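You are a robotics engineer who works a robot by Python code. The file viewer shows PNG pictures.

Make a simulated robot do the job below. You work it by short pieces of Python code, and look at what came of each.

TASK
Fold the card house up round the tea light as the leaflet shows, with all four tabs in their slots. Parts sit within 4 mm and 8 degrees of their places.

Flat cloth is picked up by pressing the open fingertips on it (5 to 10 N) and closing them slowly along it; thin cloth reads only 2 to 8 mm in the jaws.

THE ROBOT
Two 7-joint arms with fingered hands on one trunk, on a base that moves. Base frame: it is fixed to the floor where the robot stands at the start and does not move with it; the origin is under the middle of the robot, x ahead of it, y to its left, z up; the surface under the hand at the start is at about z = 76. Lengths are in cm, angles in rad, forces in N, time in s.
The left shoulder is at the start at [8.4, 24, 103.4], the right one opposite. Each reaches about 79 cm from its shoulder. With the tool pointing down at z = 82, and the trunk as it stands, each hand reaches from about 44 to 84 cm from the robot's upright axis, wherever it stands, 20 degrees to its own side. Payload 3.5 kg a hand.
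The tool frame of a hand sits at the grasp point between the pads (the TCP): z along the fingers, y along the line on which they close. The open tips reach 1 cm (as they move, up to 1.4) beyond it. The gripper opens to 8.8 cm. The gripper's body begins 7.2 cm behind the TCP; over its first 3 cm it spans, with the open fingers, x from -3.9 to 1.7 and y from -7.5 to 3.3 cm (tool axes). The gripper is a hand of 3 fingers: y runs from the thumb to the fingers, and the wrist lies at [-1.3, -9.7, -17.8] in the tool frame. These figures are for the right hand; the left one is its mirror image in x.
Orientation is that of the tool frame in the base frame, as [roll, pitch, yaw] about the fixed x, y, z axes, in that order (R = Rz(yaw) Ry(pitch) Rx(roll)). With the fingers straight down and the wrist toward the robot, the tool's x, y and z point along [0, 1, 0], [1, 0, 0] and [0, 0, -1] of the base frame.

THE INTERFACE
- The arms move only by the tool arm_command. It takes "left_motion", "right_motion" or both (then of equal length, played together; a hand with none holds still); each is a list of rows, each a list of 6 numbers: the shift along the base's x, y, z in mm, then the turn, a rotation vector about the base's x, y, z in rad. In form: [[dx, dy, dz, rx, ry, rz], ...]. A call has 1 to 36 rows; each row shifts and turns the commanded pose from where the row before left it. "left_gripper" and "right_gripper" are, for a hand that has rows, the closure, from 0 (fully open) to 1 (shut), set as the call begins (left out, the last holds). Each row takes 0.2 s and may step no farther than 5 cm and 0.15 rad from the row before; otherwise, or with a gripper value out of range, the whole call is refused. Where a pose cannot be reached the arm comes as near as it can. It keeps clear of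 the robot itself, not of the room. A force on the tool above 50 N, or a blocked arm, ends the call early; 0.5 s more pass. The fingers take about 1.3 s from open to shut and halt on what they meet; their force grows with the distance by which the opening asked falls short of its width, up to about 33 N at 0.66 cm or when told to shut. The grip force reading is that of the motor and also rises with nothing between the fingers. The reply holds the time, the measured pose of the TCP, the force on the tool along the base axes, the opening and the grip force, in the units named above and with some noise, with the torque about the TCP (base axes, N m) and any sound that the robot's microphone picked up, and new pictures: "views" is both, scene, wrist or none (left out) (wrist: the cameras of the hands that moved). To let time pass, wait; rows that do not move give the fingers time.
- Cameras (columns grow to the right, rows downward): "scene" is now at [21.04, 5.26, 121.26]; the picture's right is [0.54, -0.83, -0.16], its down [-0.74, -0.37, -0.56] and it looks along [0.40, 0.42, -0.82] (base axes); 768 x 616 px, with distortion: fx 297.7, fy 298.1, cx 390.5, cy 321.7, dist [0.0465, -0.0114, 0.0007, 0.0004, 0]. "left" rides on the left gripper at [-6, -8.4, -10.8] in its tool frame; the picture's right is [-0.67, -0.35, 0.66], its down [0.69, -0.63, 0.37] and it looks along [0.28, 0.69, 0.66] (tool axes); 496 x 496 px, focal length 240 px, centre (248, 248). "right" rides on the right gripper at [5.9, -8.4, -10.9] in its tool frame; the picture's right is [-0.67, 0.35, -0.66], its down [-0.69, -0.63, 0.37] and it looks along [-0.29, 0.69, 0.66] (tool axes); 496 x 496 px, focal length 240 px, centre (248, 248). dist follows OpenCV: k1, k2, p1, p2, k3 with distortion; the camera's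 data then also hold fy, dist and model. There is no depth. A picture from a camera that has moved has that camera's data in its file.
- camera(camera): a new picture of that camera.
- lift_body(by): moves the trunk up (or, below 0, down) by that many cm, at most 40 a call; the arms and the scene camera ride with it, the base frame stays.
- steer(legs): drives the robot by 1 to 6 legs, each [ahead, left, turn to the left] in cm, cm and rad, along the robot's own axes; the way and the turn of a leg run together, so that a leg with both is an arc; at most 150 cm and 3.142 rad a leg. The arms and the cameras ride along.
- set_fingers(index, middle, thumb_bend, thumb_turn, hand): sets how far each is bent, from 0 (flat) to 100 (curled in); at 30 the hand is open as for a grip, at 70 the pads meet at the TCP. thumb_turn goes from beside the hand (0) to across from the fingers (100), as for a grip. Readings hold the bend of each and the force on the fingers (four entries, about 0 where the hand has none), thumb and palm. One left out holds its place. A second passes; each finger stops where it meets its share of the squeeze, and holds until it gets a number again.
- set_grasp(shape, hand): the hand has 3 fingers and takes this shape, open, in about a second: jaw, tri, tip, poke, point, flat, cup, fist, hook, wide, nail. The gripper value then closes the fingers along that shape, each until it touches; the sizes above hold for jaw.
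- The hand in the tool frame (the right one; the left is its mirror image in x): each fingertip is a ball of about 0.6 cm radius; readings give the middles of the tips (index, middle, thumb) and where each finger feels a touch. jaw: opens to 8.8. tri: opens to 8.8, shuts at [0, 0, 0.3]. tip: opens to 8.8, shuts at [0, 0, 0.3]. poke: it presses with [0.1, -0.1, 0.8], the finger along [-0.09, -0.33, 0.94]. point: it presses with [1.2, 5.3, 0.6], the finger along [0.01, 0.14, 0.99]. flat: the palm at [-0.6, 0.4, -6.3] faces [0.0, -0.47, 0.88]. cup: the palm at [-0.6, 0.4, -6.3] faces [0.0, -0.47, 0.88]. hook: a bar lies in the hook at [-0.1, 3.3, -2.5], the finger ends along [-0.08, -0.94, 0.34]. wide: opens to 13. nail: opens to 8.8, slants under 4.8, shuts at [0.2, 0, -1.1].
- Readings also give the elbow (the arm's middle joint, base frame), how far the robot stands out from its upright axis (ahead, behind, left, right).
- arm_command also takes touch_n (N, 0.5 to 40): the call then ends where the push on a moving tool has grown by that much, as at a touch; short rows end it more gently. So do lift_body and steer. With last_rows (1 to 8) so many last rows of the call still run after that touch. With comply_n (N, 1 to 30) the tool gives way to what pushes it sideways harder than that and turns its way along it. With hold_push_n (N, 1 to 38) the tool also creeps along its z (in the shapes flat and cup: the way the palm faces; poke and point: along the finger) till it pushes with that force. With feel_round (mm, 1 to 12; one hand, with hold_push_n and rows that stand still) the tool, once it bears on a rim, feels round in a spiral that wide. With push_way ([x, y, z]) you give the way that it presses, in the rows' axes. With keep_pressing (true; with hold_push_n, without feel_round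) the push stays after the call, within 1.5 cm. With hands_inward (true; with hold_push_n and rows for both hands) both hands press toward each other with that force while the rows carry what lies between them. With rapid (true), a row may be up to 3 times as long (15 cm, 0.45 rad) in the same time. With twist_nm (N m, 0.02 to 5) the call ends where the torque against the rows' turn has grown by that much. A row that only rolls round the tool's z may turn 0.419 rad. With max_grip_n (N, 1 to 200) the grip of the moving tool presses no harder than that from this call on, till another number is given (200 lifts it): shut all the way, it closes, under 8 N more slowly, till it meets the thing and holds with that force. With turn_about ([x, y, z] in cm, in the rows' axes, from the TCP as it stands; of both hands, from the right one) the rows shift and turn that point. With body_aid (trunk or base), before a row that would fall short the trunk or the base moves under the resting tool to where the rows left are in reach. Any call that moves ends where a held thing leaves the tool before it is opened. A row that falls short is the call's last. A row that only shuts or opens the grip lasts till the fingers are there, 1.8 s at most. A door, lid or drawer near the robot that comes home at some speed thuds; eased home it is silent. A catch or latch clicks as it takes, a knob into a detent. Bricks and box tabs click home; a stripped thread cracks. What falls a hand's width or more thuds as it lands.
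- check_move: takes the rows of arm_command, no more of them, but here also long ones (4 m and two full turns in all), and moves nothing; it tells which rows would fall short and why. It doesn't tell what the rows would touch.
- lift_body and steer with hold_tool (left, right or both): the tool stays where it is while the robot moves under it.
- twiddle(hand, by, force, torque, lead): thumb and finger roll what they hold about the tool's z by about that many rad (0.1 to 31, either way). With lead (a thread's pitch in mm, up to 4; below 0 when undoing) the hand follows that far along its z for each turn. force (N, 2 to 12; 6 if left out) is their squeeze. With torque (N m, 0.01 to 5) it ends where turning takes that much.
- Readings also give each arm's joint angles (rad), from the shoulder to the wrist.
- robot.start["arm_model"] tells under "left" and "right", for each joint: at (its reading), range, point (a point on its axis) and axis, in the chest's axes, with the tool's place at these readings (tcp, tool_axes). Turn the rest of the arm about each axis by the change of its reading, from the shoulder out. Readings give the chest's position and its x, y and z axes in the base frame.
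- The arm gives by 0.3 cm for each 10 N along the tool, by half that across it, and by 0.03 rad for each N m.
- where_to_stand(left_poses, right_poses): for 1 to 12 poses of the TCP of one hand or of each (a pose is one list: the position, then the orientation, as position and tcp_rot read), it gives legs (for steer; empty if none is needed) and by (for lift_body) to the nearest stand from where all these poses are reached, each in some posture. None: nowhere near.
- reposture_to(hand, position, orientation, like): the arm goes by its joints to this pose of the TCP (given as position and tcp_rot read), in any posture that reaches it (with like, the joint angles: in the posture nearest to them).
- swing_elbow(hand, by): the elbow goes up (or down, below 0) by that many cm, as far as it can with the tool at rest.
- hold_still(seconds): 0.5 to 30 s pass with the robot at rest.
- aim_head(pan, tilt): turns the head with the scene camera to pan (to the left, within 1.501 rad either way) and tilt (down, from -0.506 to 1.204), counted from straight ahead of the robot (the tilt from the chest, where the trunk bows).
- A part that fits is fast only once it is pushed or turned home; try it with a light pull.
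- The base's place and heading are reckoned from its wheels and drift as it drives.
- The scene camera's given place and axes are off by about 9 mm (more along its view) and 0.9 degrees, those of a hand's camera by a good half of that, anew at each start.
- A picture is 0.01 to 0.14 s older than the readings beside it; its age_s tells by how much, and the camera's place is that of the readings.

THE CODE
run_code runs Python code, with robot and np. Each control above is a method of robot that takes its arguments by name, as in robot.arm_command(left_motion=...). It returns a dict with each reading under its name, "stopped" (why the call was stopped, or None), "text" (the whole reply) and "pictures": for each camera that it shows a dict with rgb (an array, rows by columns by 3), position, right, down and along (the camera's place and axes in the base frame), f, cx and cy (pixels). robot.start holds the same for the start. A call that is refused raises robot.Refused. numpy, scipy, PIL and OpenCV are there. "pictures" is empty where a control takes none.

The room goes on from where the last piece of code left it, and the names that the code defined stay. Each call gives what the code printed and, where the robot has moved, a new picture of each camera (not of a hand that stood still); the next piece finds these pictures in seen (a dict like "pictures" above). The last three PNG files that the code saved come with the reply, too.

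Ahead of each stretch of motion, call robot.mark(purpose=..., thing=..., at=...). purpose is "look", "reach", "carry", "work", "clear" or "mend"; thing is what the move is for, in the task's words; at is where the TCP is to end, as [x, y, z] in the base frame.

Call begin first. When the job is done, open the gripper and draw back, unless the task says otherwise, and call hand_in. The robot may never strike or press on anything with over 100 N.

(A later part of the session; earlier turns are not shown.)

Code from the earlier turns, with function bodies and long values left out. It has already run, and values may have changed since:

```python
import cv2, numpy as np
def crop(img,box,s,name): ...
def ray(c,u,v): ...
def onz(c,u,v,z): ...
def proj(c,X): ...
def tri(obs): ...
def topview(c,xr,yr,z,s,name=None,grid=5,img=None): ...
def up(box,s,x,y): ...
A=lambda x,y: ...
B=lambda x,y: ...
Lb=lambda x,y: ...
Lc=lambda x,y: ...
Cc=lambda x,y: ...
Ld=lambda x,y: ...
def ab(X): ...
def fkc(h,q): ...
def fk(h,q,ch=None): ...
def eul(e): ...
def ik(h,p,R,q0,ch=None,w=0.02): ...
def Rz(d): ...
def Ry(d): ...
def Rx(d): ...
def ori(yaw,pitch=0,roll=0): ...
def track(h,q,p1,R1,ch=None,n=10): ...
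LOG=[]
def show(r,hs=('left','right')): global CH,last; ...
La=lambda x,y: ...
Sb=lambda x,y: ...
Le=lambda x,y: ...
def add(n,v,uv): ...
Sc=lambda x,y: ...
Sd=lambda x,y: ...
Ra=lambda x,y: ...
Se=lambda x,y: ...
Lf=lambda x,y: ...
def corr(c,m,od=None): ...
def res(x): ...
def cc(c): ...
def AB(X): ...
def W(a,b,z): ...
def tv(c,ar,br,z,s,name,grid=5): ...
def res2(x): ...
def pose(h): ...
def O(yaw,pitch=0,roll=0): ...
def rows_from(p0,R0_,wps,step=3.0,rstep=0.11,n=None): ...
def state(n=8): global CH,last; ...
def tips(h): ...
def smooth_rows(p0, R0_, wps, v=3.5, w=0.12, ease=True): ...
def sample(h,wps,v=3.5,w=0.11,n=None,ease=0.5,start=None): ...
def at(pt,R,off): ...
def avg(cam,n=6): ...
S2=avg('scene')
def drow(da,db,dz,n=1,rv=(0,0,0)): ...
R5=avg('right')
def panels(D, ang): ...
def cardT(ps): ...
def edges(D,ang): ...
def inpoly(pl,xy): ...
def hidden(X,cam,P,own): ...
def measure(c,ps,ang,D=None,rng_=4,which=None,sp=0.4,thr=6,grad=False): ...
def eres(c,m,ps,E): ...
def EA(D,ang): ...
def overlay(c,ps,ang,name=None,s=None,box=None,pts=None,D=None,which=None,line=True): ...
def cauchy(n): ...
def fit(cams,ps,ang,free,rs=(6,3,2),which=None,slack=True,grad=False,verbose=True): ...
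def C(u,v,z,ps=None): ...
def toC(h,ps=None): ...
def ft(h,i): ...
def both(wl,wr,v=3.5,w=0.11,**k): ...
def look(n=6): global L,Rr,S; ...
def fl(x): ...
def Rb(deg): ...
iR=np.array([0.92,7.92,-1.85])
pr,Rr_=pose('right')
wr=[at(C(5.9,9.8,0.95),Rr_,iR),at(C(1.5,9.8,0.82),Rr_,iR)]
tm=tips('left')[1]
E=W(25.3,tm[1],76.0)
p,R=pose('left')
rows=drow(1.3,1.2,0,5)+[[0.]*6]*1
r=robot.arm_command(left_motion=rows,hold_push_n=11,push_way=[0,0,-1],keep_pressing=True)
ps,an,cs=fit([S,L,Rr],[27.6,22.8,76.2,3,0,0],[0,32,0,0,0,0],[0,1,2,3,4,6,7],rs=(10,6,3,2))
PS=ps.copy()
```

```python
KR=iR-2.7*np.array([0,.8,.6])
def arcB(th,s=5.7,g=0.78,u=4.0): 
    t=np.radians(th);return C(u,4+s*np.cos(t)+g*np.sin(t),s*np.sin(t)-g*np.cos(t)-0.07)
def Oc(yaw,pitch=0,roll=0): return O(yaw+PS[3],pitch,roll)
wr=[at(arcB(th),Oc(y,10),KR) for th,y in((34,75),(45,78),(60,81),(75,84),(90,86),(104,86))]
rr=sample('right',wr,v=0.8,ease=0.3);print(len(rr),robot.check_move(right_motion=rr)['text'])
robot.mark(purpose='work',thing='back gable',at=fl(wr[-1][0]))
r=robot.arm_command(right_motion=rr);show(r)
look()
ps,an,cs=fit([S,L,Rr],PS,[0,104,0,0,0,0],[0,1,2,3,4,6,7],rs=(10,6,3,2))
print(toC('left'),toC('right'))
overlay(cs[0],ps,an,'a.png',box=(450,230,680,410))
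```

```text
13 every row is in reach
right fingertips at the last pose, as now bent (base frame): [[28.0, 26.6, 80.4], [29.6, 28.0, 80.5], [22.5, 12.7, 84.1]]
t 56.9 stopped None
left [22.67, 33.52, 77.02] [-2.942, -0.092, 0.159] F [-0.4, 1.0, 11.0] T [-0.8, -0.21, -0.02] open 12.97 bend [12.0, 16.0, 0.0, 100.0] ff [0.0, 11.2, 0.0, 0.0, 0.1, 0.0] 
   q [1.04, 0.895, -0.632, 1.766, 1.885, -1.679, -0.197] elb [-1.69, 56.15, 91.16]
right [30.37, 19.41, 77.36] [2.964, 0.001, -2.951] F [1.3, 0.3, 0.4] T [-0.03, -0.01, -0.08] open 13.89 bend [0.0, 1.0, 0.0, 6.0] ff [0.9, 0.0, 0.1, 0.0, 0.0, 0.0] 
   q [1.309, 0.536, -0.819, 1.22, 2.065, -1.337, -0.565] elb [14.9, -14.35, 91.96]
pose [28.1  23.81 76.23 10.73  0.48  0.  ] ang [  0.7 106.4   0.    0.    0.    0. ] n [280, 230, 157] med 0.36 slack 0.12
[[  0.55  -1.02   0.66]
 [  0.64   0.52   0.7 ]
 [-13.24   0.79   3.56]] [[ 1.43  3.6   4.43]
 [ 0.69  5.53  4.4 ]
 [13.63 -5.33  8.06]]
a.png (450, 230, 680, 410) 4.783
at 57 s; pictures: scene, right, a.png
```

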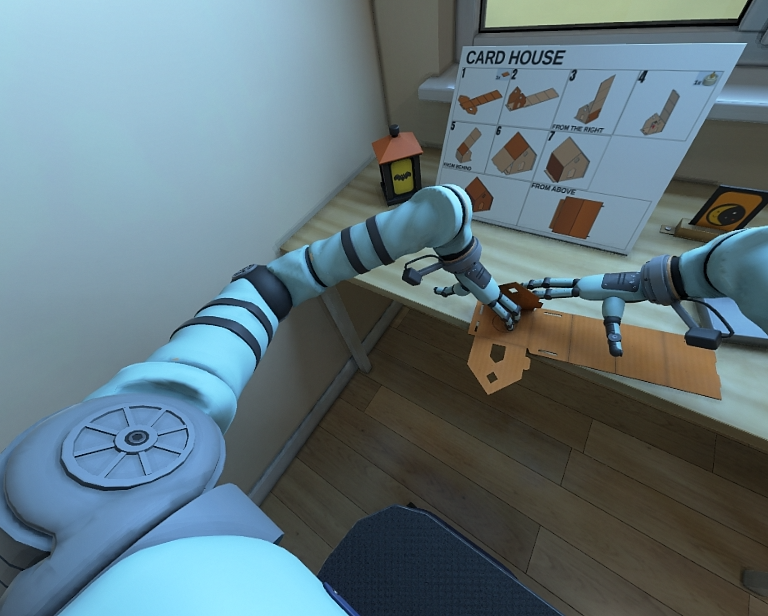

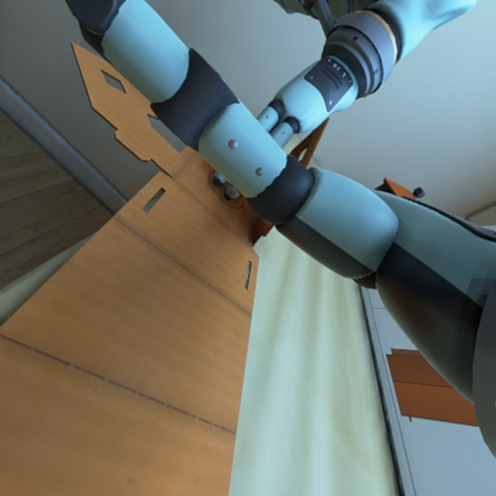

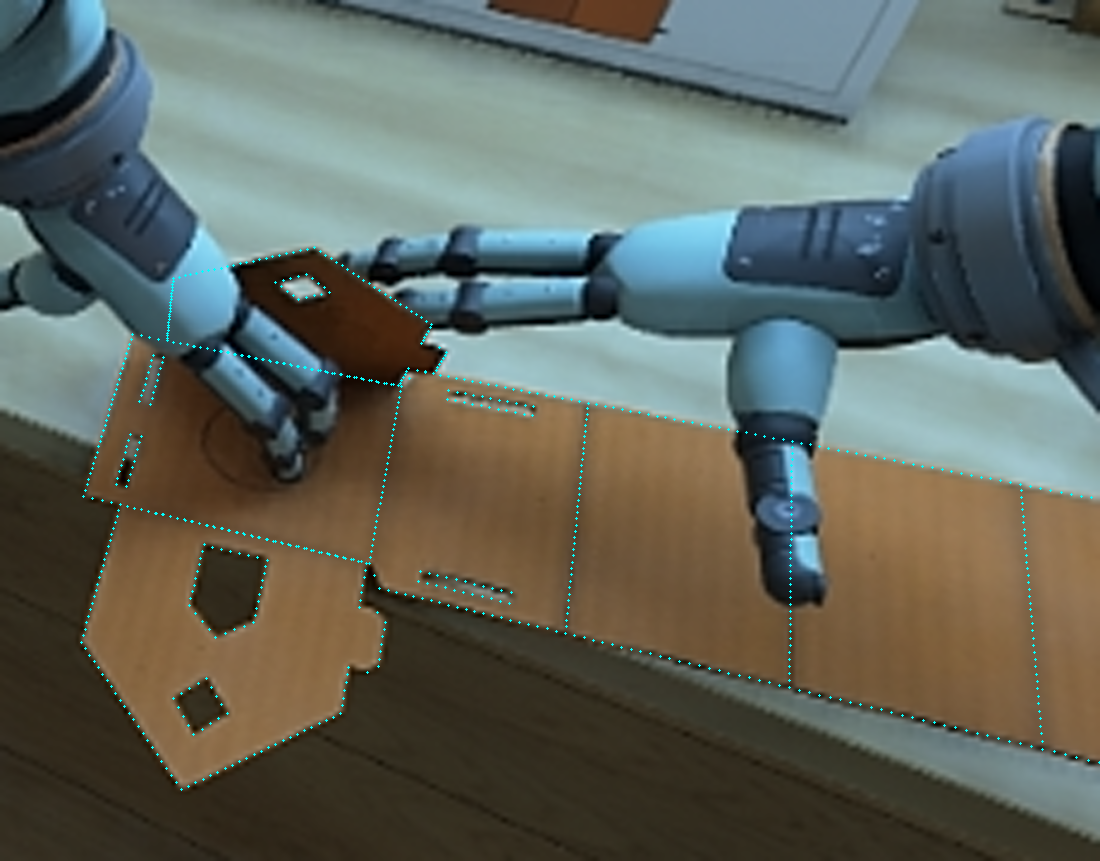

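```python
PS=ps.copy();PS[2]=76.15;PS[4]=0
pr,Rr_=pose('right')
wr=[at(arcB(th),Rr_,KR) for th in(92,80)]
robot.mark(purpose='work',thing='back gable',at=fl(wr[-1][0]))
r=robot.arm_command(right_motion=sample('right',wr,v=0.8,ease=0.3));show(r)
look()
for b0 in(82,92,100): ps,an,cs=fit([S,L,Rr],PS,[0,b0,0,0,0,0],[0,1,2,3,4,6,7],rs=(10,6,3,2))
print(toC('left'),toC('right'))
overlay(cs[0],ps,an,'a.png',box=(450,230,768,430));overlay(cs[1],ps,an,'b.png',line=False)
```

```text
t 58.4 stopped None
left [22.69, 33.57, 76.97] [-2.941, -0.092, 0.16] F [-0.9, 1.1, 9.6] T [-0.69, -0.18, 0.01] open 12.98 bend [12.0, 15.0, 0.0, 100.0] ff [0.1, 10.3, 0.1, 0.1, 0.1, 0.0] 
   q [1.04, 0.895, -0.634, 1.768, 1.883, -1.679, -0.194] elb [-1.69, 56.15, 91.16]
right [32.89, 21.02, 77.06] [2.964, -0.001, -2.949] F [-0.4, 0.5, -0.7] T [-0.02, 0.01, -0.05] open 13.88 bend [0.0, 1.0, 0.0, 6.0] ff [0.3, 0.0, 0.0, 0.0, 0.1, 0.0] 
   q [1.375, 0.436, -0.801, 1.0, 2.094, -1.375, -0.665] elb [14.95, -10.75, 92.57]
pose [28.13 23.81 76.25 10.69  0.32  0.  ] ang [ 0.4 79.9  0.   0.   0.   0. ] n [299, 225, 159] med 0.35 slack 0.13
pose [28.13 23.81 76.25 10.69  0.32  0.  ] ang [ 0.3 80.   0.   0.   0.   0. ] n [299, 225, 159] med 0.34 slack 0.13
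pose [28.13 23.81 76.25 10.69  0.32  0.  ] ang [ 0.3 79.9  0.   0.   0.   0. ] n [299, 225, 159] med 0.33 slack 0.13
[[  0.95  -1.33   0.6 ]
 [  1.22   0.09   0.66]
 [-12.67   1.48   3.52]] [[ 1.51  5.96  4.22]
 [ 0.92  8.05  4.1 ]
 [13.04 -3.71  7.77]]
a.png (450, 230, 768, 430) 3.459
b.png (22, 48, 361, 352) 3.245
at 58 s; pictures: scene, right, a.png, b.png
```

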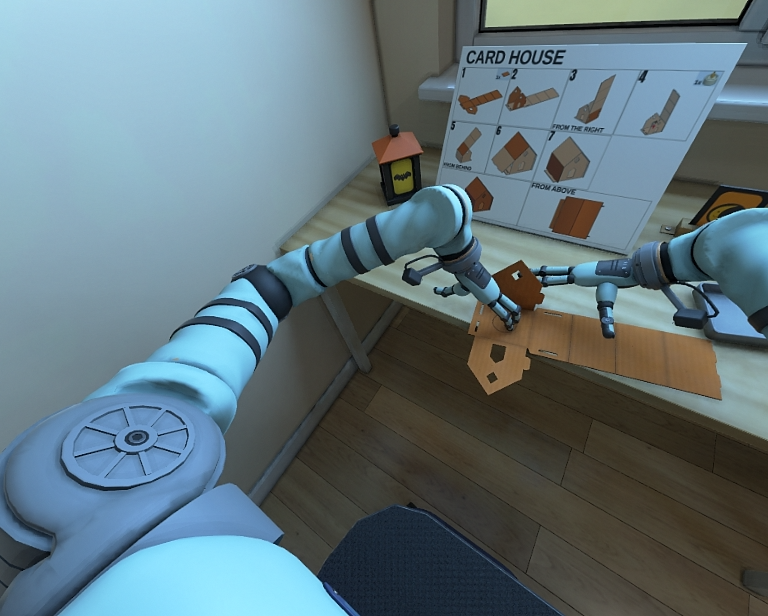

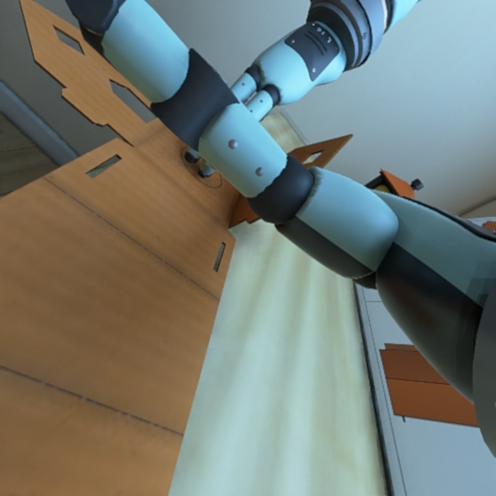

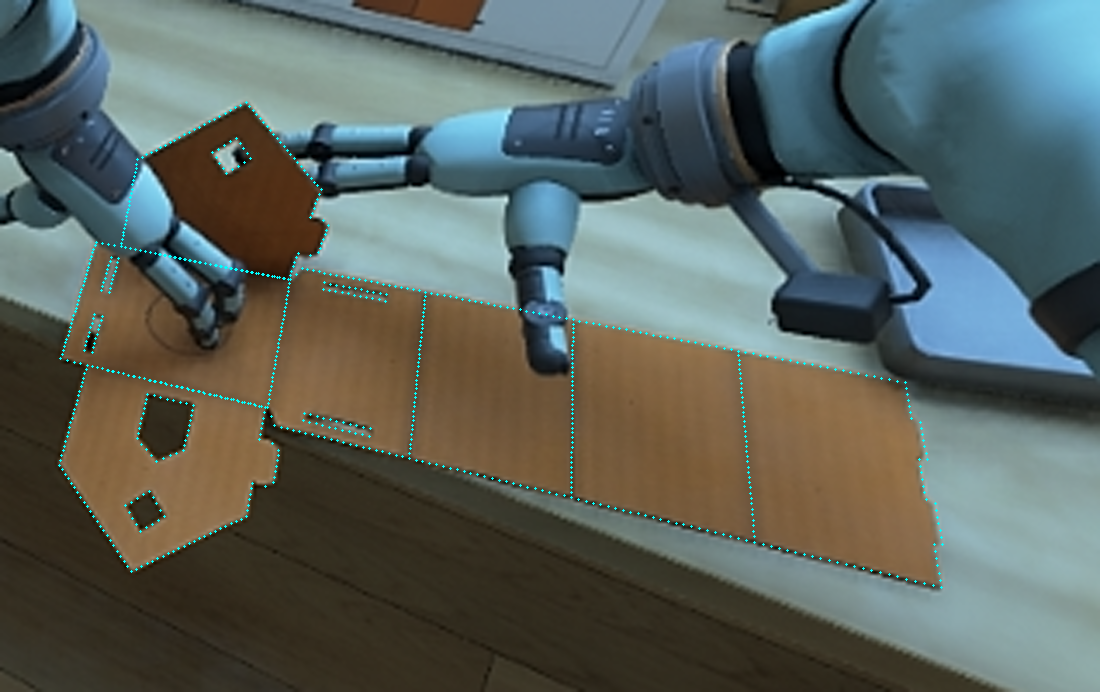

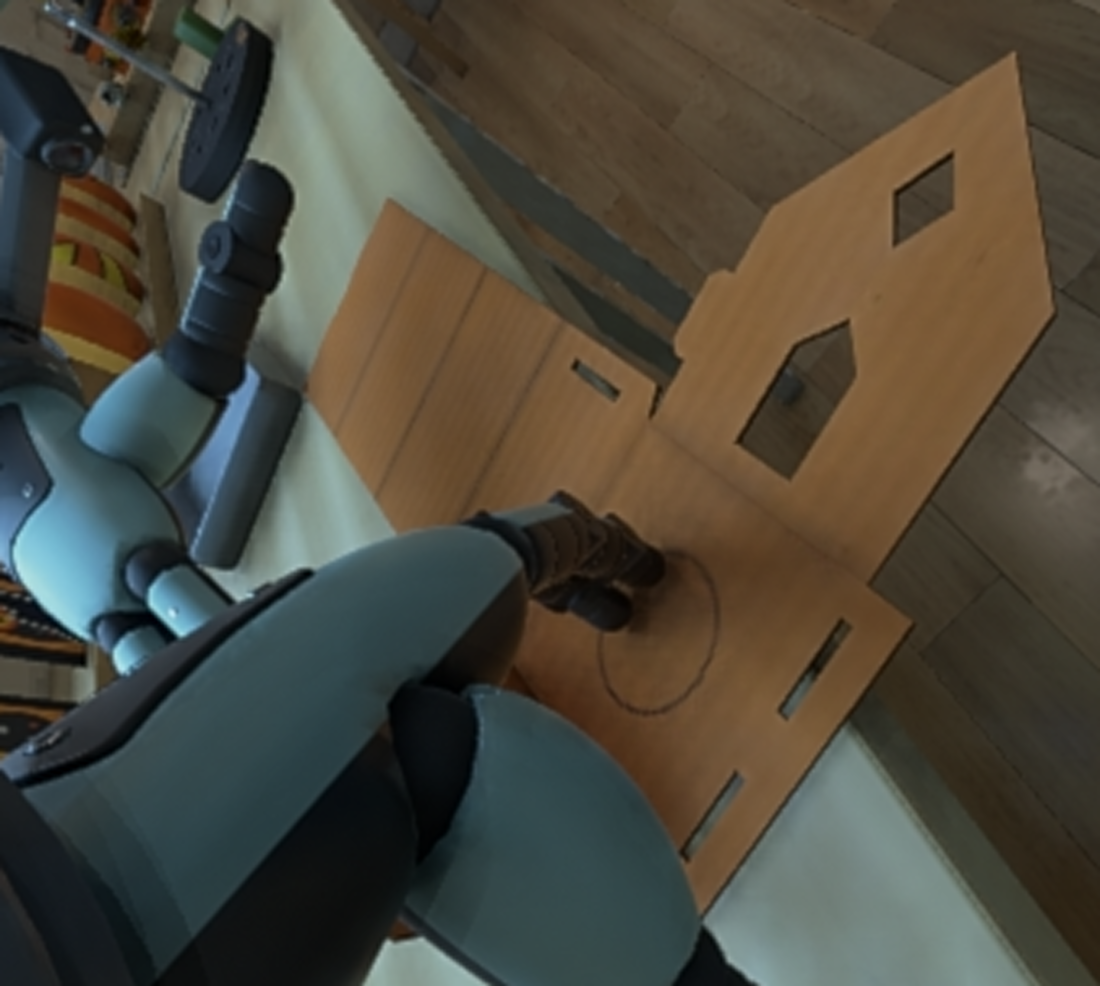

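```python
c=cc(R5);r5=[x for x in LOG if x['t']==26.3][0]
p5,Rm=np.array(r5['left_position']),eul(r5['left_tcp_rot'])
for n,uv,x in (('tip',(440,447),.88),('dip',(452,432),.88),('pip',(483,393),.88),('mcp',(536,328),.88),('itip',(418,422),-.45),('idip',(429,403),-.5),('ipip',(457,360),-.6),('imcp',(509,293),-.8)):
    d=Rm.T@ray(c,*up((0,0),2.5,*uv));o=Rm.T@(c['position']-p5);X=o+d*(x-o[0])/d[0];print(n,X.round(2))
crop(R5['rgb'],(140,70,280,200),8,'a.png')
```

```text
tip [ 0.88  9.98 -4.06]
dip [ 0.88  9.16 -4.43]
pip [ 0.88  6.79 -5.28]
mcp [ 0.88  3.81 -7.72]
itip [-0.45  7.35 -1.8 ]
idip [-0.5  10.29 -5.85]
ipip [-0.6  11.68 -9.46]
imcp [-0.8   5.82 -9.19]
at 58 s; pictures: a.png
```

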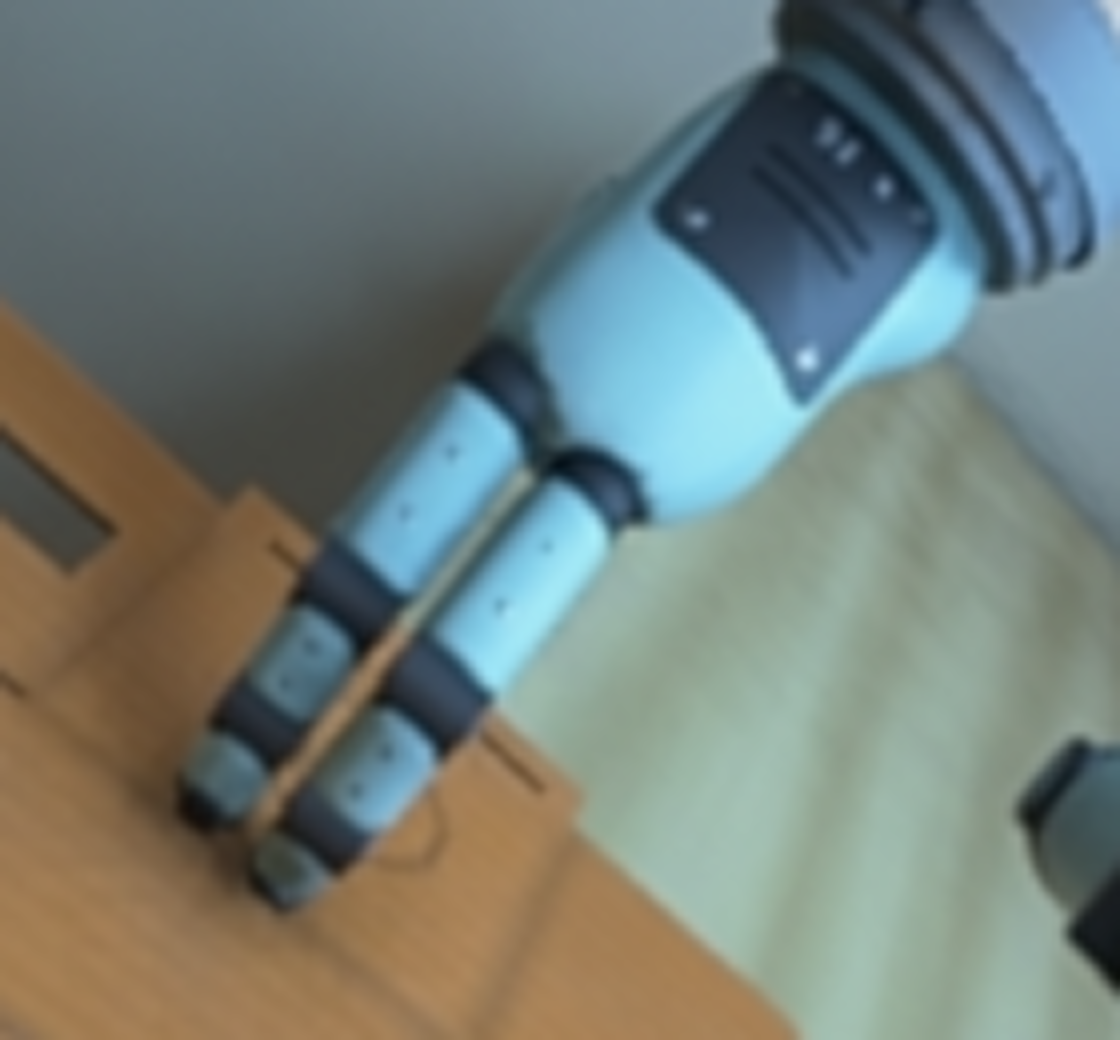

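```python
c=cc(S2);r2=[x for x in LOG if x['t']==9.2][0]
p5,Rm=np.array(r2['left_position']),eul(r2['left_tcp_rot']);FJ={}
for n,uv,x in (('tip',(490,612),.88),('dip',(497,590),.88),('pip',(480,540),.88),('mcp',(403,465),.88),('itip',(470,630),-.45),('idip',(458,607),-.5),('ipip',(432,567),-.6),('imcp',(367,493),-.8)):
    d=Rm.T@ray(c,*up((300,130),5,*uv));o=Rm.T@(c['position']-p5);X=o+d*(x-o[0])/d[0];FJ[n]=X;print(n,X.round(2))
for k in('','i'):
    print([ (n,AB(O(-90,-12)@(FJ[k+n]-FJ[k+'tip'])).round(1)) for n in('dip','pip','mcp')])
```

```text
tip [ 0.88  7.07 -1.16]
dip [ 0.88  7.33 -2.64]
pip [ 0.88  6.4  -4.93]
mcp [ 0.88  2.77 -6.91]
itip [-0.45  6.9  -1.22]
idip [-0.5   6.31 -2.29]
ipip [-0.6   5.09 -3.98]
imcp [-0.8   2.18 -6.51]
[('dip', array([ 0. , -0.6,  1.4])), ('pip', array([ 0. , -0.1,  3.8])), ('mcp', array([-0. ,  3. ,  6.5]))]
[('dip', array([-0. ,  0.4,  1.2])), ('pip', array([-0.1,  1.2,  3.1])), ('mcp', array([-0.3,  3.5,  6.2]))]
at 58 s; pictures: none, as the robot has not moved
```

```python
iLf=np.array([-0.92,7.92,-1.85]);mLf=np.array([0.91,8.88,-1.65])
pl,Rl=pose('left');pr,Rr_=pose('right')
RLf=Rb(4)@O(-84,-7)
w1=(pl+[0,0,1.3],Rl);w2=at(C(-2.5,0.6,2.0),RLf,mLf)
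rl=[[0.]*6]*2+sample('left',[w1],n=3,ease=0)+[[0.]*6]+sample('left',[w2],n=4,start=w1)
rr=sample('right',[at(arcB(th),Rr_,KR) for th in(70,60)],n=3,ease=0.3)+[[0.]*6]*7
robot.mark(purpose='reach',thing='card house floor',at=fl(w2[0]-[0,0,1.4]))
r=robot.arm_command(left_motion=rl,right_motion=rr)
r=robot.set_fingers(index=0,middle=0,hand='left');show(r);print(r['left_fingertips'])
look()
for b0 in(62,72): ps,an,cs=fit([S,L,Rr],PS,[0,b0,0,0,0,0],[0,1,2,3,4,6,7],rs=(10,6,3,2))
PS=ps.copy();PS[2]=76.15;PS[4]=0;ANG=an
print(toC('left'),toC('right'))
```

```text
t 62.7 stopped None
left [20.88, 38.91, 77.0] [-3.004, -0.063, 0.244] F [-1.0, 0.4, -0.2] T [-0.02, 0.01, -0.01] open 13.73 bend [0.0, 1.0, 0.0, 100.0] ff [0.0, 0.0, 0.0, 0.0, 0.0, 0.0] 
   q [0.906, 1.031, -0.524, 1.798, 1.967, -1.609, -0.281] elb [-6.05, 59.31, 91.79]
right [34.51, 21.78, 76.16] [2.964, -0.001, -2.949] F [-0.1, 0.3, 0.5] T [0.0, 0.02, 0.03] open 13.88 bend [0.0, 1.0, 0.0, 6.0] ff [0.1, 0.0, 0.0, 0.0, 0.0, 0.1] 
   q [1.421, 0.365, -0.782, 0.82, 2.112, -1.401, -0.759] elb [15.37, -8.45, 93.51]
[[-0.99, 8.13, -2.03], [0.85, 8.72, -1.39], [0.12, -7.1, -1.31]]
pose [28.16 23.72 76.33 10.74  0.14  0.  ] ang [ 0.2 67.5  0.   0.   0.   0. ] n [295, 280, 126] med 0.31 slack 0.19
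pose [28.16 23.72 76.33 10.73  0.14  0.  ] ang [ 0.2 67.5  0.   0.   0.   0. ] n [295, 280, 126] med 0.28 slack 0.18
[[ -3.59  -1.35   1.68]
 [ -2.93   0.47   1.08]
 [-18.62   1.05   3.12]] [[ 1.23  7.7   3.32]
 [ 0.64  9.78  3.2 ]
 [12.76 -1.97  6.87]]
at 63 s; pictures: scene, right, left
```

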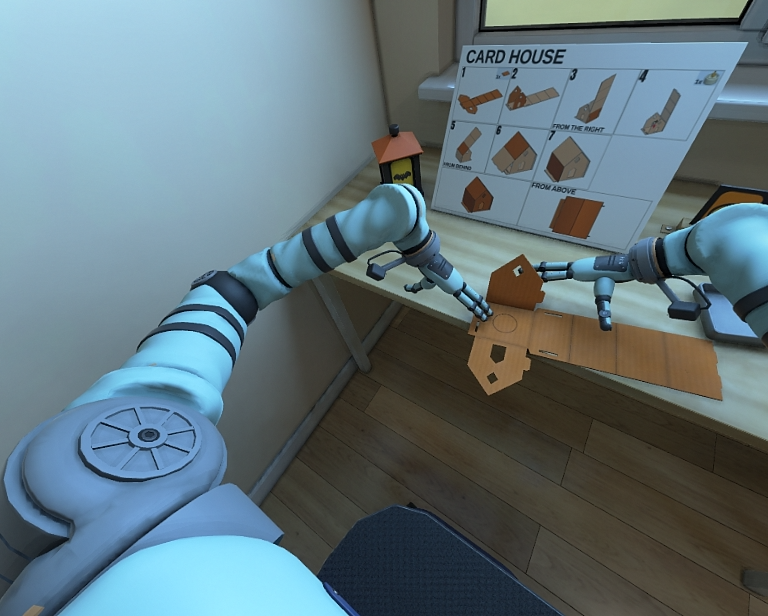

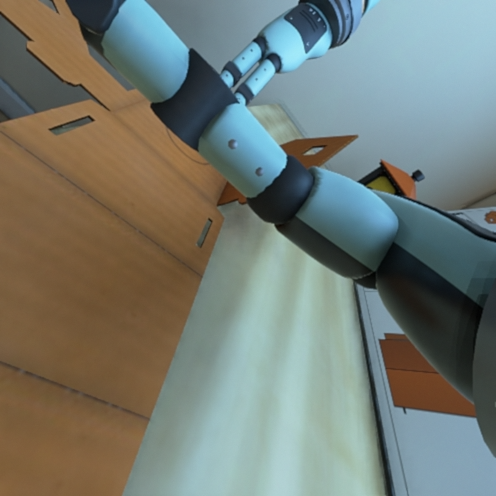

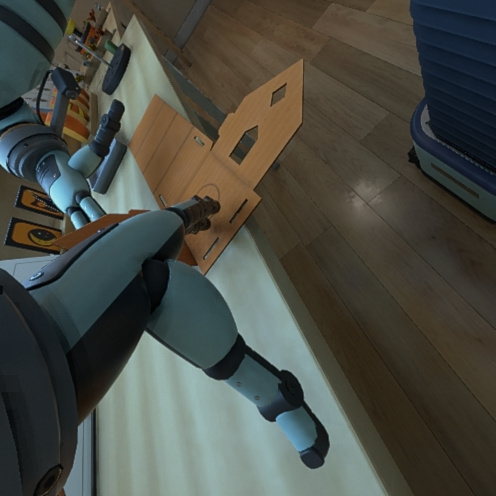

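```python
p,R=pose('left');d=np.array(C(0.5,0.25,0))-np.array(C(0,0,0))
r=robot.arm_command(left_motion=drow(d[0],d[1],-0.3,2))
r=robot.arm_command(left_motion=[[0.]*6]*4,hold_push_n=11,push_way=[0,0,-1],keep_pressing=True);show(r,('left',));print(toC('left'))
pr,Rr_=pose('right')
def tipB(th,s=6.0,g=0.75,u=1.7):
    t=np.radians(th);return C(u,4+s*np.cos(t)+g*np.sin(t),s*np.sin(t)-g*np.cos(t))
Rq=Oc(84,10)
wr=[at(arcB(75,s=6.3),Rq,KR),at(arcB(90,s=6.7),Rq,KR),at(tipB(105),Rq,iR),at(tipB(115),Rq,iR),at(tipB(124),Rq,iR)]
robot.mark(purpose='work',thing='back gable',at=fl(wr[-1][0]))
r=robot.arm_command(right_motion=sample('right',wr,v=0.9,ease=0.4));show(r)
look()
for b0 in(120,128): ps,an,cs=fit([S,L,Rr],PS,[0,b0,0,0,0,0],[0,1,2,3,4,6,7],rs=(10,6,3,2))
PS=ps.copy();PS[2]=76.15;PS[4]=0;ANG=an
print(toC('left'),toC('right'))
overlay(cs[0],ps,an,'a.png',box=(450,230,680,410));overlay(cs[1],ps,an,'b.png',box=(100,50,330,290));overlay(cs[2],ps,an,'c.png',box=(60,30,330,300))
```

```text
t 64.9 stopped None
left [21.3, 38.46, 75.65] [-3.009, -0.064, 0.245] F [0.1, -0.5, 2.0] T [-0.23, -0.03, 0.0] open 13.78 bend [0.0, 0.0, 0.0, 100.0] ff [2.6, 0.0, 0.1, 0.1, 0.0, 0.0] 
   q [0.897, 0.997, -0.534, 1.768, 1.932, -1.588, -0.305] elb [-5.86, 58.66, 90.86]
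[[ -3.    -1.11   0.58]
 [ -1.39   0.54   0.68]
 [-18.07   1.3    1.74]]
t 67.4 stopped None
left [21.35, 38.24, 75.63] [-3.035, -0.068, 0.245] F [0.4, -2.1, 10.8] T [-0.93, -0.33, -0.07] open 13.77 bend [0.0, 0.0, 0.0, 100.0] ff [0.1, 11.0, 0.0, 0.1, 0.1, 0.1] 
   q [0.885, 0.993, -0.518, 1.766, 1.937, -1.571, -0.328] elb [-6.11, 58.77, 90.57]
right [28.78, 19.21, 78.44] [2.973, 0.002, -2.916] F [0.5, 0.4, 0.3] T [-0.01, 0.03, -0.03] open 13.94 bend [0.0, 1.0, 0.0, 6.0] ff [0.7, 0.0, 0.1, 0.0, 0.0, 0.0] 
   q [1.309, 0.571, -0.833, 1.312, 2.075, -1.351, -0.52] elb [14.63, -15.39, 92.29]
pose [28.18 23.54 76.27 10.38  0.51  0.  ] ang [  0.7 120.2   0.    0.    0.    0. ] n [258, 278, 162] med 0.33 slack 0.19
pose [28.18 23.54 76.27 10.38  0.5   0.  ] ang [  0.7 120.2   0.    0.    0.    0. ] n [258, 278, 162] med 0.32 slack 0.19
[[ -3.02  -1.16   0.59]
 [ -2.16   0.68   0.27]
 [-18.09   1.18   1.54]] [[ 1.54  1.39  5.44]
 [ 0.88  3.26  5.41]
 [13.41 -8.02  9.17]]
a.png (450, 230, 680, 410) 4.783
b.png (100, 50, 330, 290) 4.167
c.png (60, 30, 330, 300) 3.704
at 67 s; pictures: scene, right, left, a.png, b.png, c.png
```

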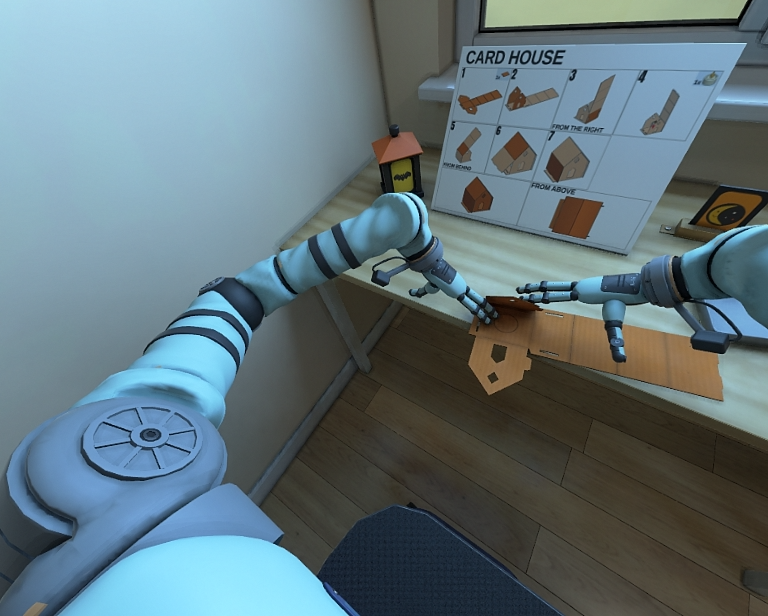

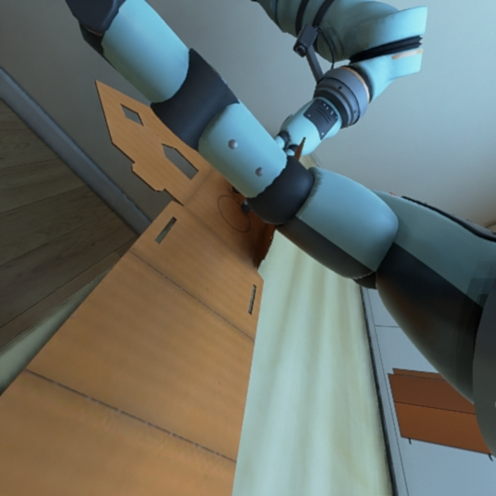

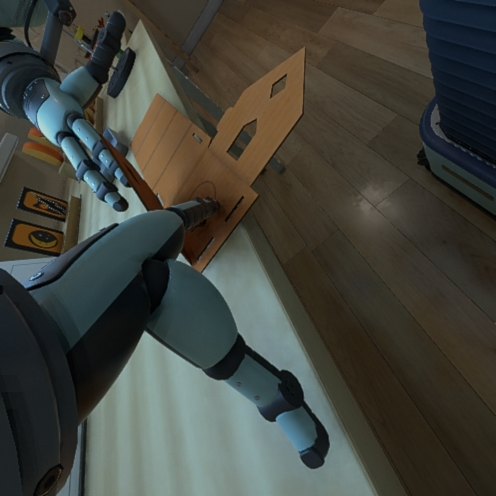

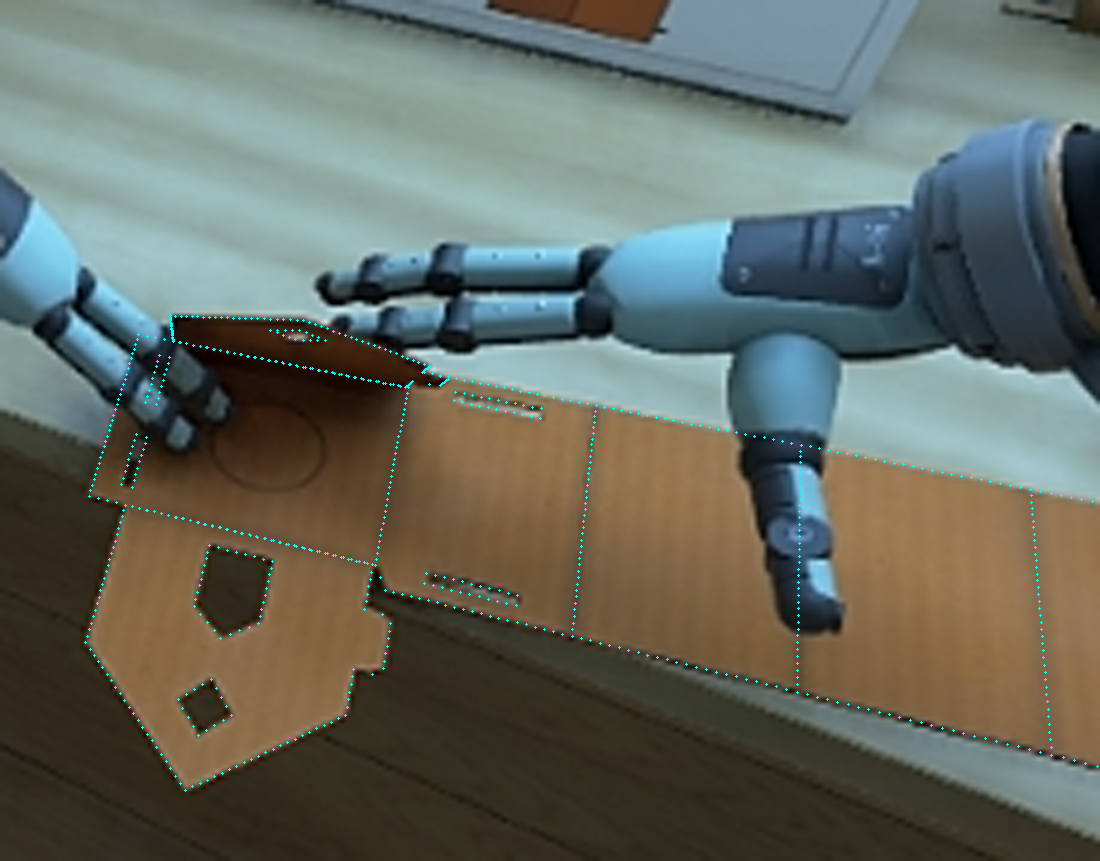

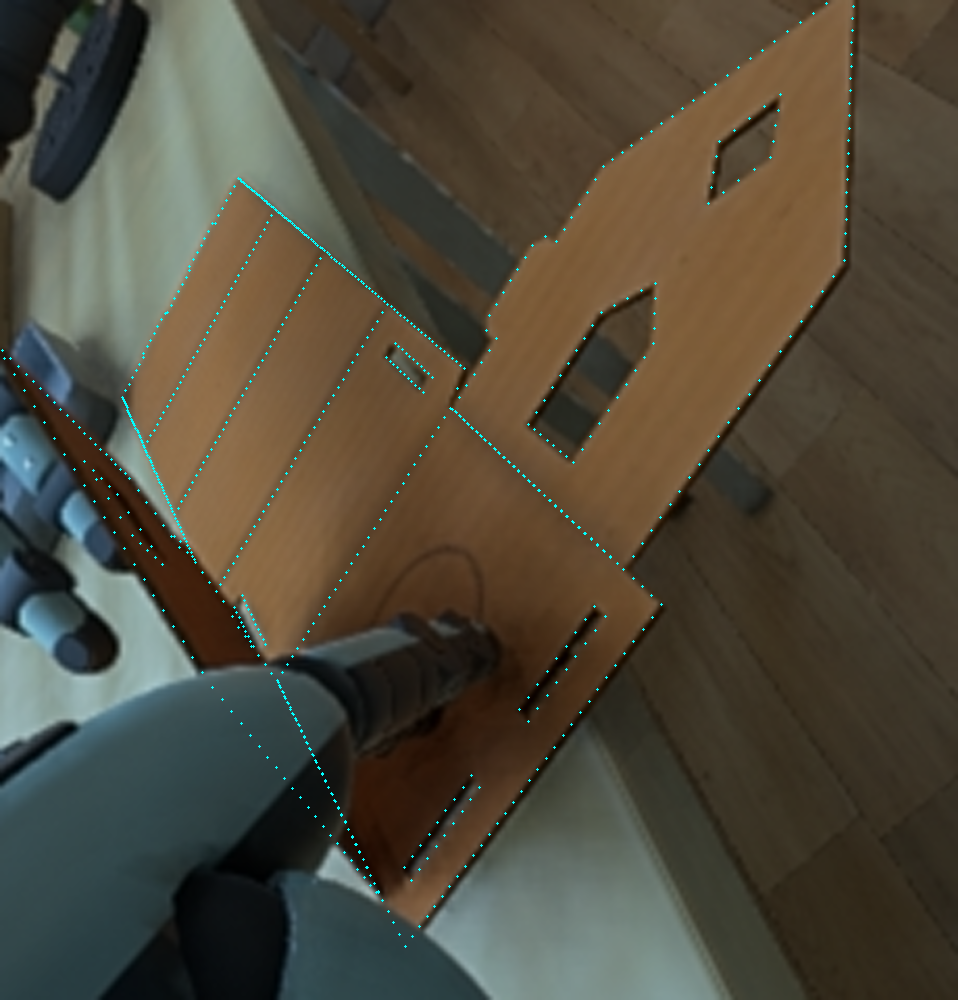

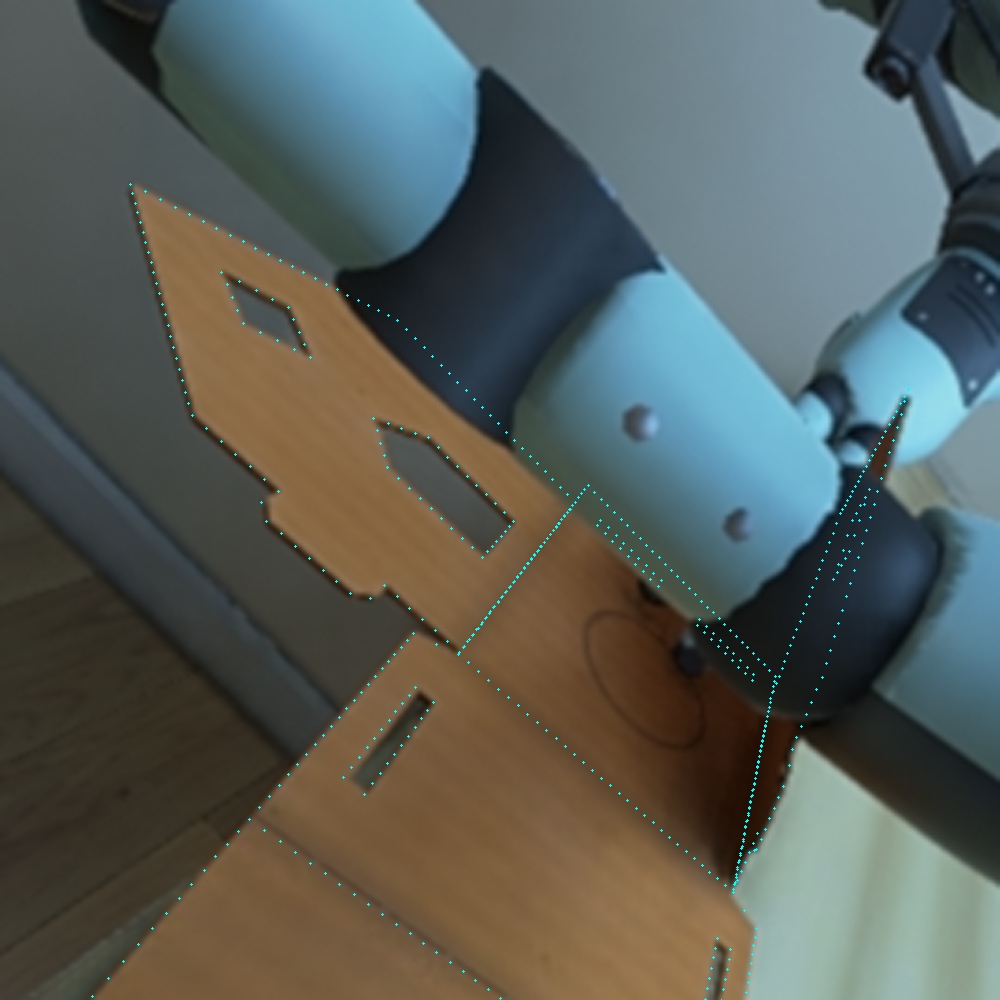

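```python
pr,Rr_=pose('right')
def rotpt(pt,deg,side):
    # rotate card point about the gable's crease; side +1 back, -1 front
    v=pt[1]*side-4;z=pt[2]-0.1;t=np.radians(deg);return (pt[0],side*(4+v*np.cos(t)-z*np.sin(t)),0.1+v*np.sin(t)+z*np.cos(t))
t0=toC('right')[0];off=ft('right',0)
w=[at(C(*rotpt(t0,9,1)),Rr_,off)]
r=robot.arm_command(right_motion=sample('right',w,n=3));show(r,('right',));look()
ps,an,cs=fit([S,L,Rr],PS,[0,129,0,0,0,0],[0,1,2,3,4,6,7],rs=(6,3,2));BMAX=an[1]
w=[at(C(*rotpt(t0,d,1)),Rr_,off) for d in(-10,-25,-40)]
robot.mark(purpose='clear',thing='back gable',at=fl(w[-1][0]))
r=robot.arm_command(right_motion=sample('right',w,v=1.3));show(r);look()
for b0 in(84,92): ps,an,cs=fit([S,L,Rr],PS,[0,b0,0,0,0,0],[0,1,2,3,4,6,7],rs=(8,4,2))
PS=ps.copy();PS[2]=76.15;PS[4]=0;ANG=an
print(toC('left'),toC('right'))
overlay(cs[0],ps,an,'a.png',box=(450,230,680,410))
```

```text
t 68.5 stopped None
right [28.02, 18.88, 77.94] [2.963, 0.0, -2.916] F [2.6, -0.2, 1.2] T [0.12, 0.16, -0.2] open 14.08 bend [0.0, 1.0, 0.0, 6.0] ff [3.0, 0.1, 0.0, 0.0, 0.1, 0.1] 
   q [1.285, 0.583, -0.833, 1.351, 2.065, -1.335, -0.511] elb [14.38, -15.9, 91.62]
pose [28.1  23.53 76.21 10.29  0.41  0.  ] ang [  0.6 124.3   0.    0.    0.    0. ] n [253, 256, 156] med 0.33 slack 0.13
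t 70.0 stopped None
left [21.4, 38.34, 75.63] [-3.03, -0.067, 0.243] F [1.0, -0.7, 10.0] T [-0.75, -0.24, -0.02] open 13.79 bend [0.0, 0.0, 0.0, 100.0] ff [0.4, 8.1, 0.0, 0.0, 0.0, 0.1] 
   q [0.885, 0.995, -0.522, 1.766, 1.936, -1.574, -0.326] elb [-5.95, 58.72, 90.66]
right [32.34, 20.66, 78.83] [2.979, 0.0, -2.912] F [-0.6, -0.2, -0.8] T [0.0, 0.02, -0.05] open 13.92 bend [0.0, 1.0, 0.0, 6.0] ff [0.1, 0.0, 0.1, 0.0, 0.0, 0.0] 
   q [1.401, 0.464, -0.813, 1.04, 2.131, -1.426, -0.63] elb [15.53, -11.23, 93.69]
pose [28.19 23.53 76.24 10.26  0.4   0.  ] ang [ 0.5 86.4  0.   0.   0.   0. ] n [294, 295, 172] med 0.32 slack 0.18
pose [28.19 23.53 76.24 10.25  0.41  0.  ] ang [ 0.5 86.5  0.   0.   0.   0. ] n [294, 295, 171] med 0.3 slack 0.18
[[ -3.11  -1.11   0.55]
 [ -2.03   0.71   0.42]
 [-18.17   1.22   1.58]] [[ 1.31  5.03  5.87]
 [ 0.61  7.07  5.75]
 [13.19 -4.12  9.61]]
a.png (450, 230, 680, 410) 4.783
at 70 s; pictures: scene, right, a.png
```

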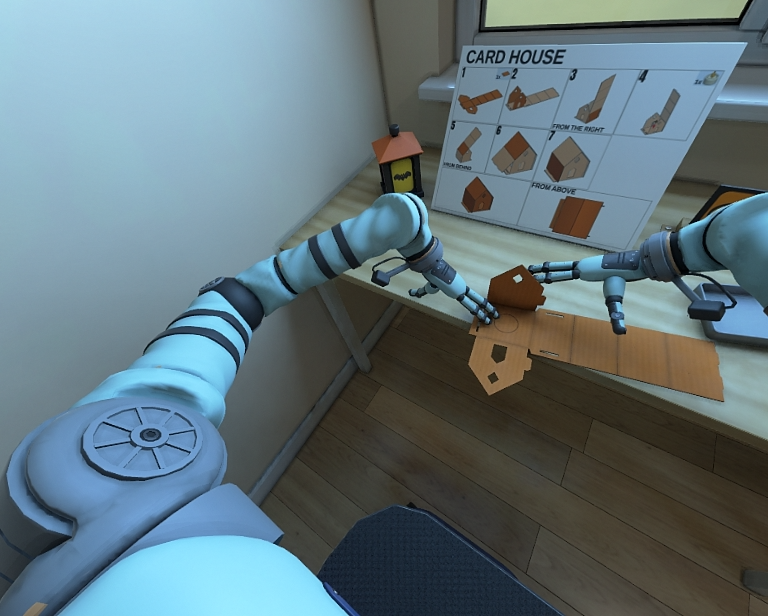

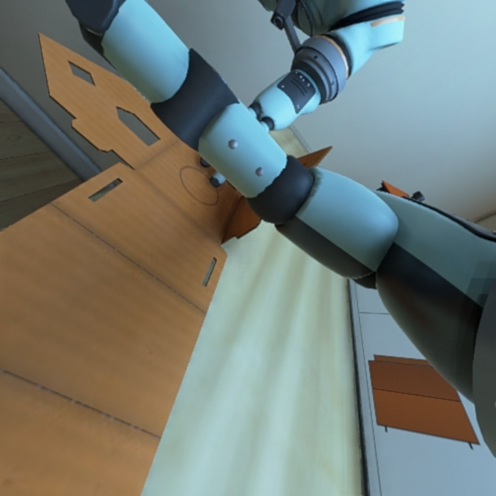

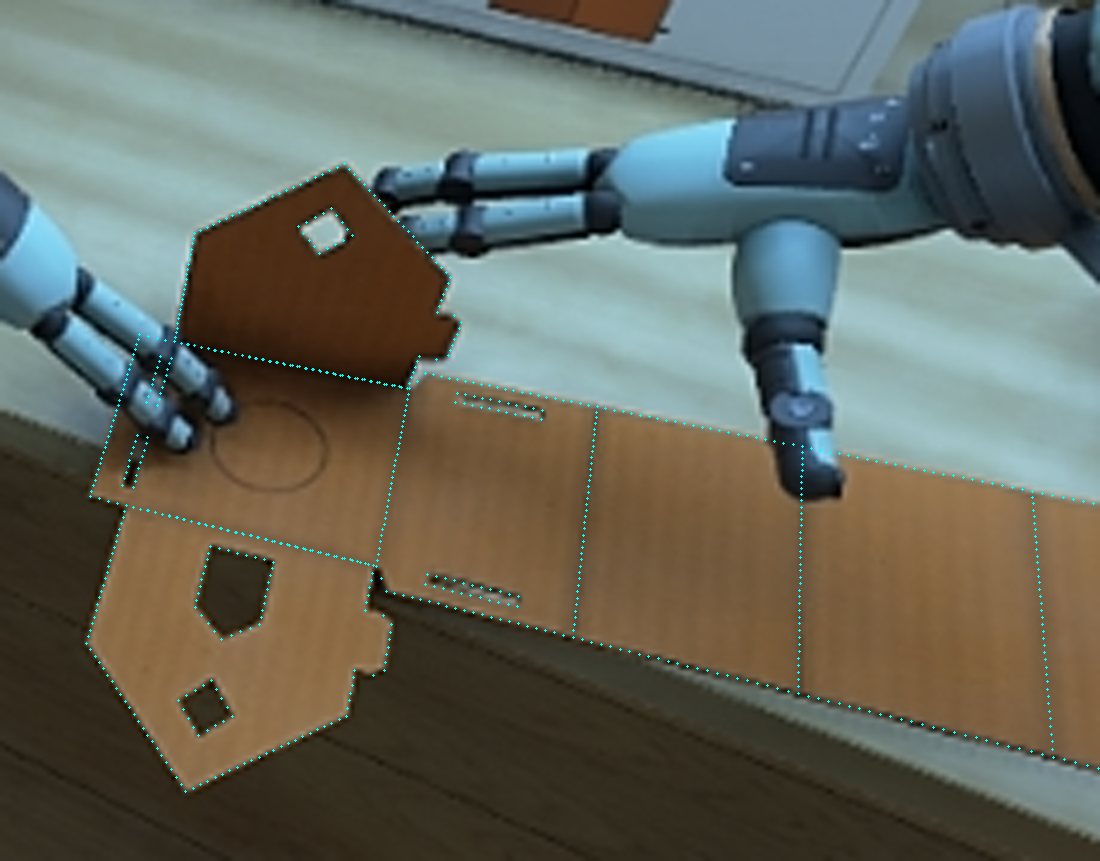

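```python
for x in LOG[-3:]:
    print(x['t'],x['left_wrist_force'],x['left_torque'],x['left_finger forces'],x['left_fingertips'],x['right_wrist_force'],x['right_finger forces'])
print(LOG[-2]['text'])
```

```text
67.4 [0.4, -2.1, 10.8] [-0.93, -0.33, -0.07] [0.1, 11.0, 0.0, 0.1, 0.1, 0.1] [[-1.0, 8.12, -2.06], [0.88, 8.87, -1.69], [0.12, -7.1, -1.31]] [0.5, 0.4, 0.3] [0.7, 0.0, 0.1, 0.0, 0.0, 0.0]
68.5 [-0.8, -3.1, 11.6] [-0.85, -0.42, -0.05] [0.0, 15.2, 0.0, 0.0, 0.1, 0.1] [[-1.0, 8.12, -2.06], [0.88, 8.87, -1.69], [0.12, -7.1, -1.31]] [2.6, -0.2, 1.2] [3.0, 0.1, 0.0, 0.0, 0.1, 0.1]
70.0 [1.0, -0.7, 10.0] [-0.75, -0.24, -0.02] [0.4, 8.1, 0.0, 0.0, 0.0, 0.1] [[-1.0, 8.12, -2.06], [0.89, 9.06, -1.9], [0.12, -7.1, -1.31]] [-0.6, -0.2, -0.8] [0.1, 0.0, 0.1, 0.0, 0.0, 0.0]
t: 68.5
left_position: [21.35, 38.23, 75.61]
left_tcp_rot: [-3.036, -0.07, 0.245]
left_wrist_force: [-0.8, -3.1, 11.6]
left_still pressing with: 11
left_torque: [-0.85, -0.42, -0.05]
left_opening: 13.77
left_grasp_force: 7.7
left_shape: fingers
left_bend: [0.0, 0.0, 0.0, 100.0]
left_finger forces: [0.0, 15.2, 0.0, 0.0, 0.1, 0.1]
left_fingertips: [[-1.0, 8.12, -2.06], [0.88, 8.87, -1.69], [0.12, -7.1, -1.31]]
left_touch: [-, [0.91, 8.98, -1.37], -]
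left_joint angles: [0.881, 0.993, -0.517, 1.768, 1.936, -1.569, -0.332]
left_elbow: [-6.16, 58.51, 90.76]
right_position: [28.02, 18.88, 77.94]
right_tcp_rot: [2.963, 0.0, -2.916]
right_wrist_force: [2.6, -0.2, 1.2]
right_torque: [0.12, 0.16, -0.2]
right_opening: 14.08
right_grasp_force: 1.2
right_shape: fingers
right_bend: [0.0, 1.0, 0.0, 6.0]
right_finger forces: [3.0, 0.1, 0.0, 0.0, 0.1, 0.1]
right_fingertips: [[0.71, 8.17, -1.98], [-0.91, 8.88, -1.65], [9.0, -3.93, -7.67]]
right_touch: [[0.98, 7.97, -1.77], -, -]
right_joint angles: [1.285, 0.583, -0.833, 1.351, 2.065, -1.335, -0.511]
right_elbow: [14.38, -15.9, 91.62]
right joints allow a turn about the tool's z of: [2.443, -1.222]
trunk travel left (down, up): [-12.7, 32.7]
robot x, y, heading: [-28.02, 10.01, 0.141]
stands out: [64.5, 25.6, 52.9, 39.2]
chest position: [-22.09, 10.8, 104.12]
chest axes: [[0.9496, 0.1379, -0.2814], [-0.1437, 0.9896, 0.0], [0.2785, 0.0405, 0.9596]]
head pan, tilt: [0.593, 0.731]
at 70 s; pictures: none, as the robot has not moved
```

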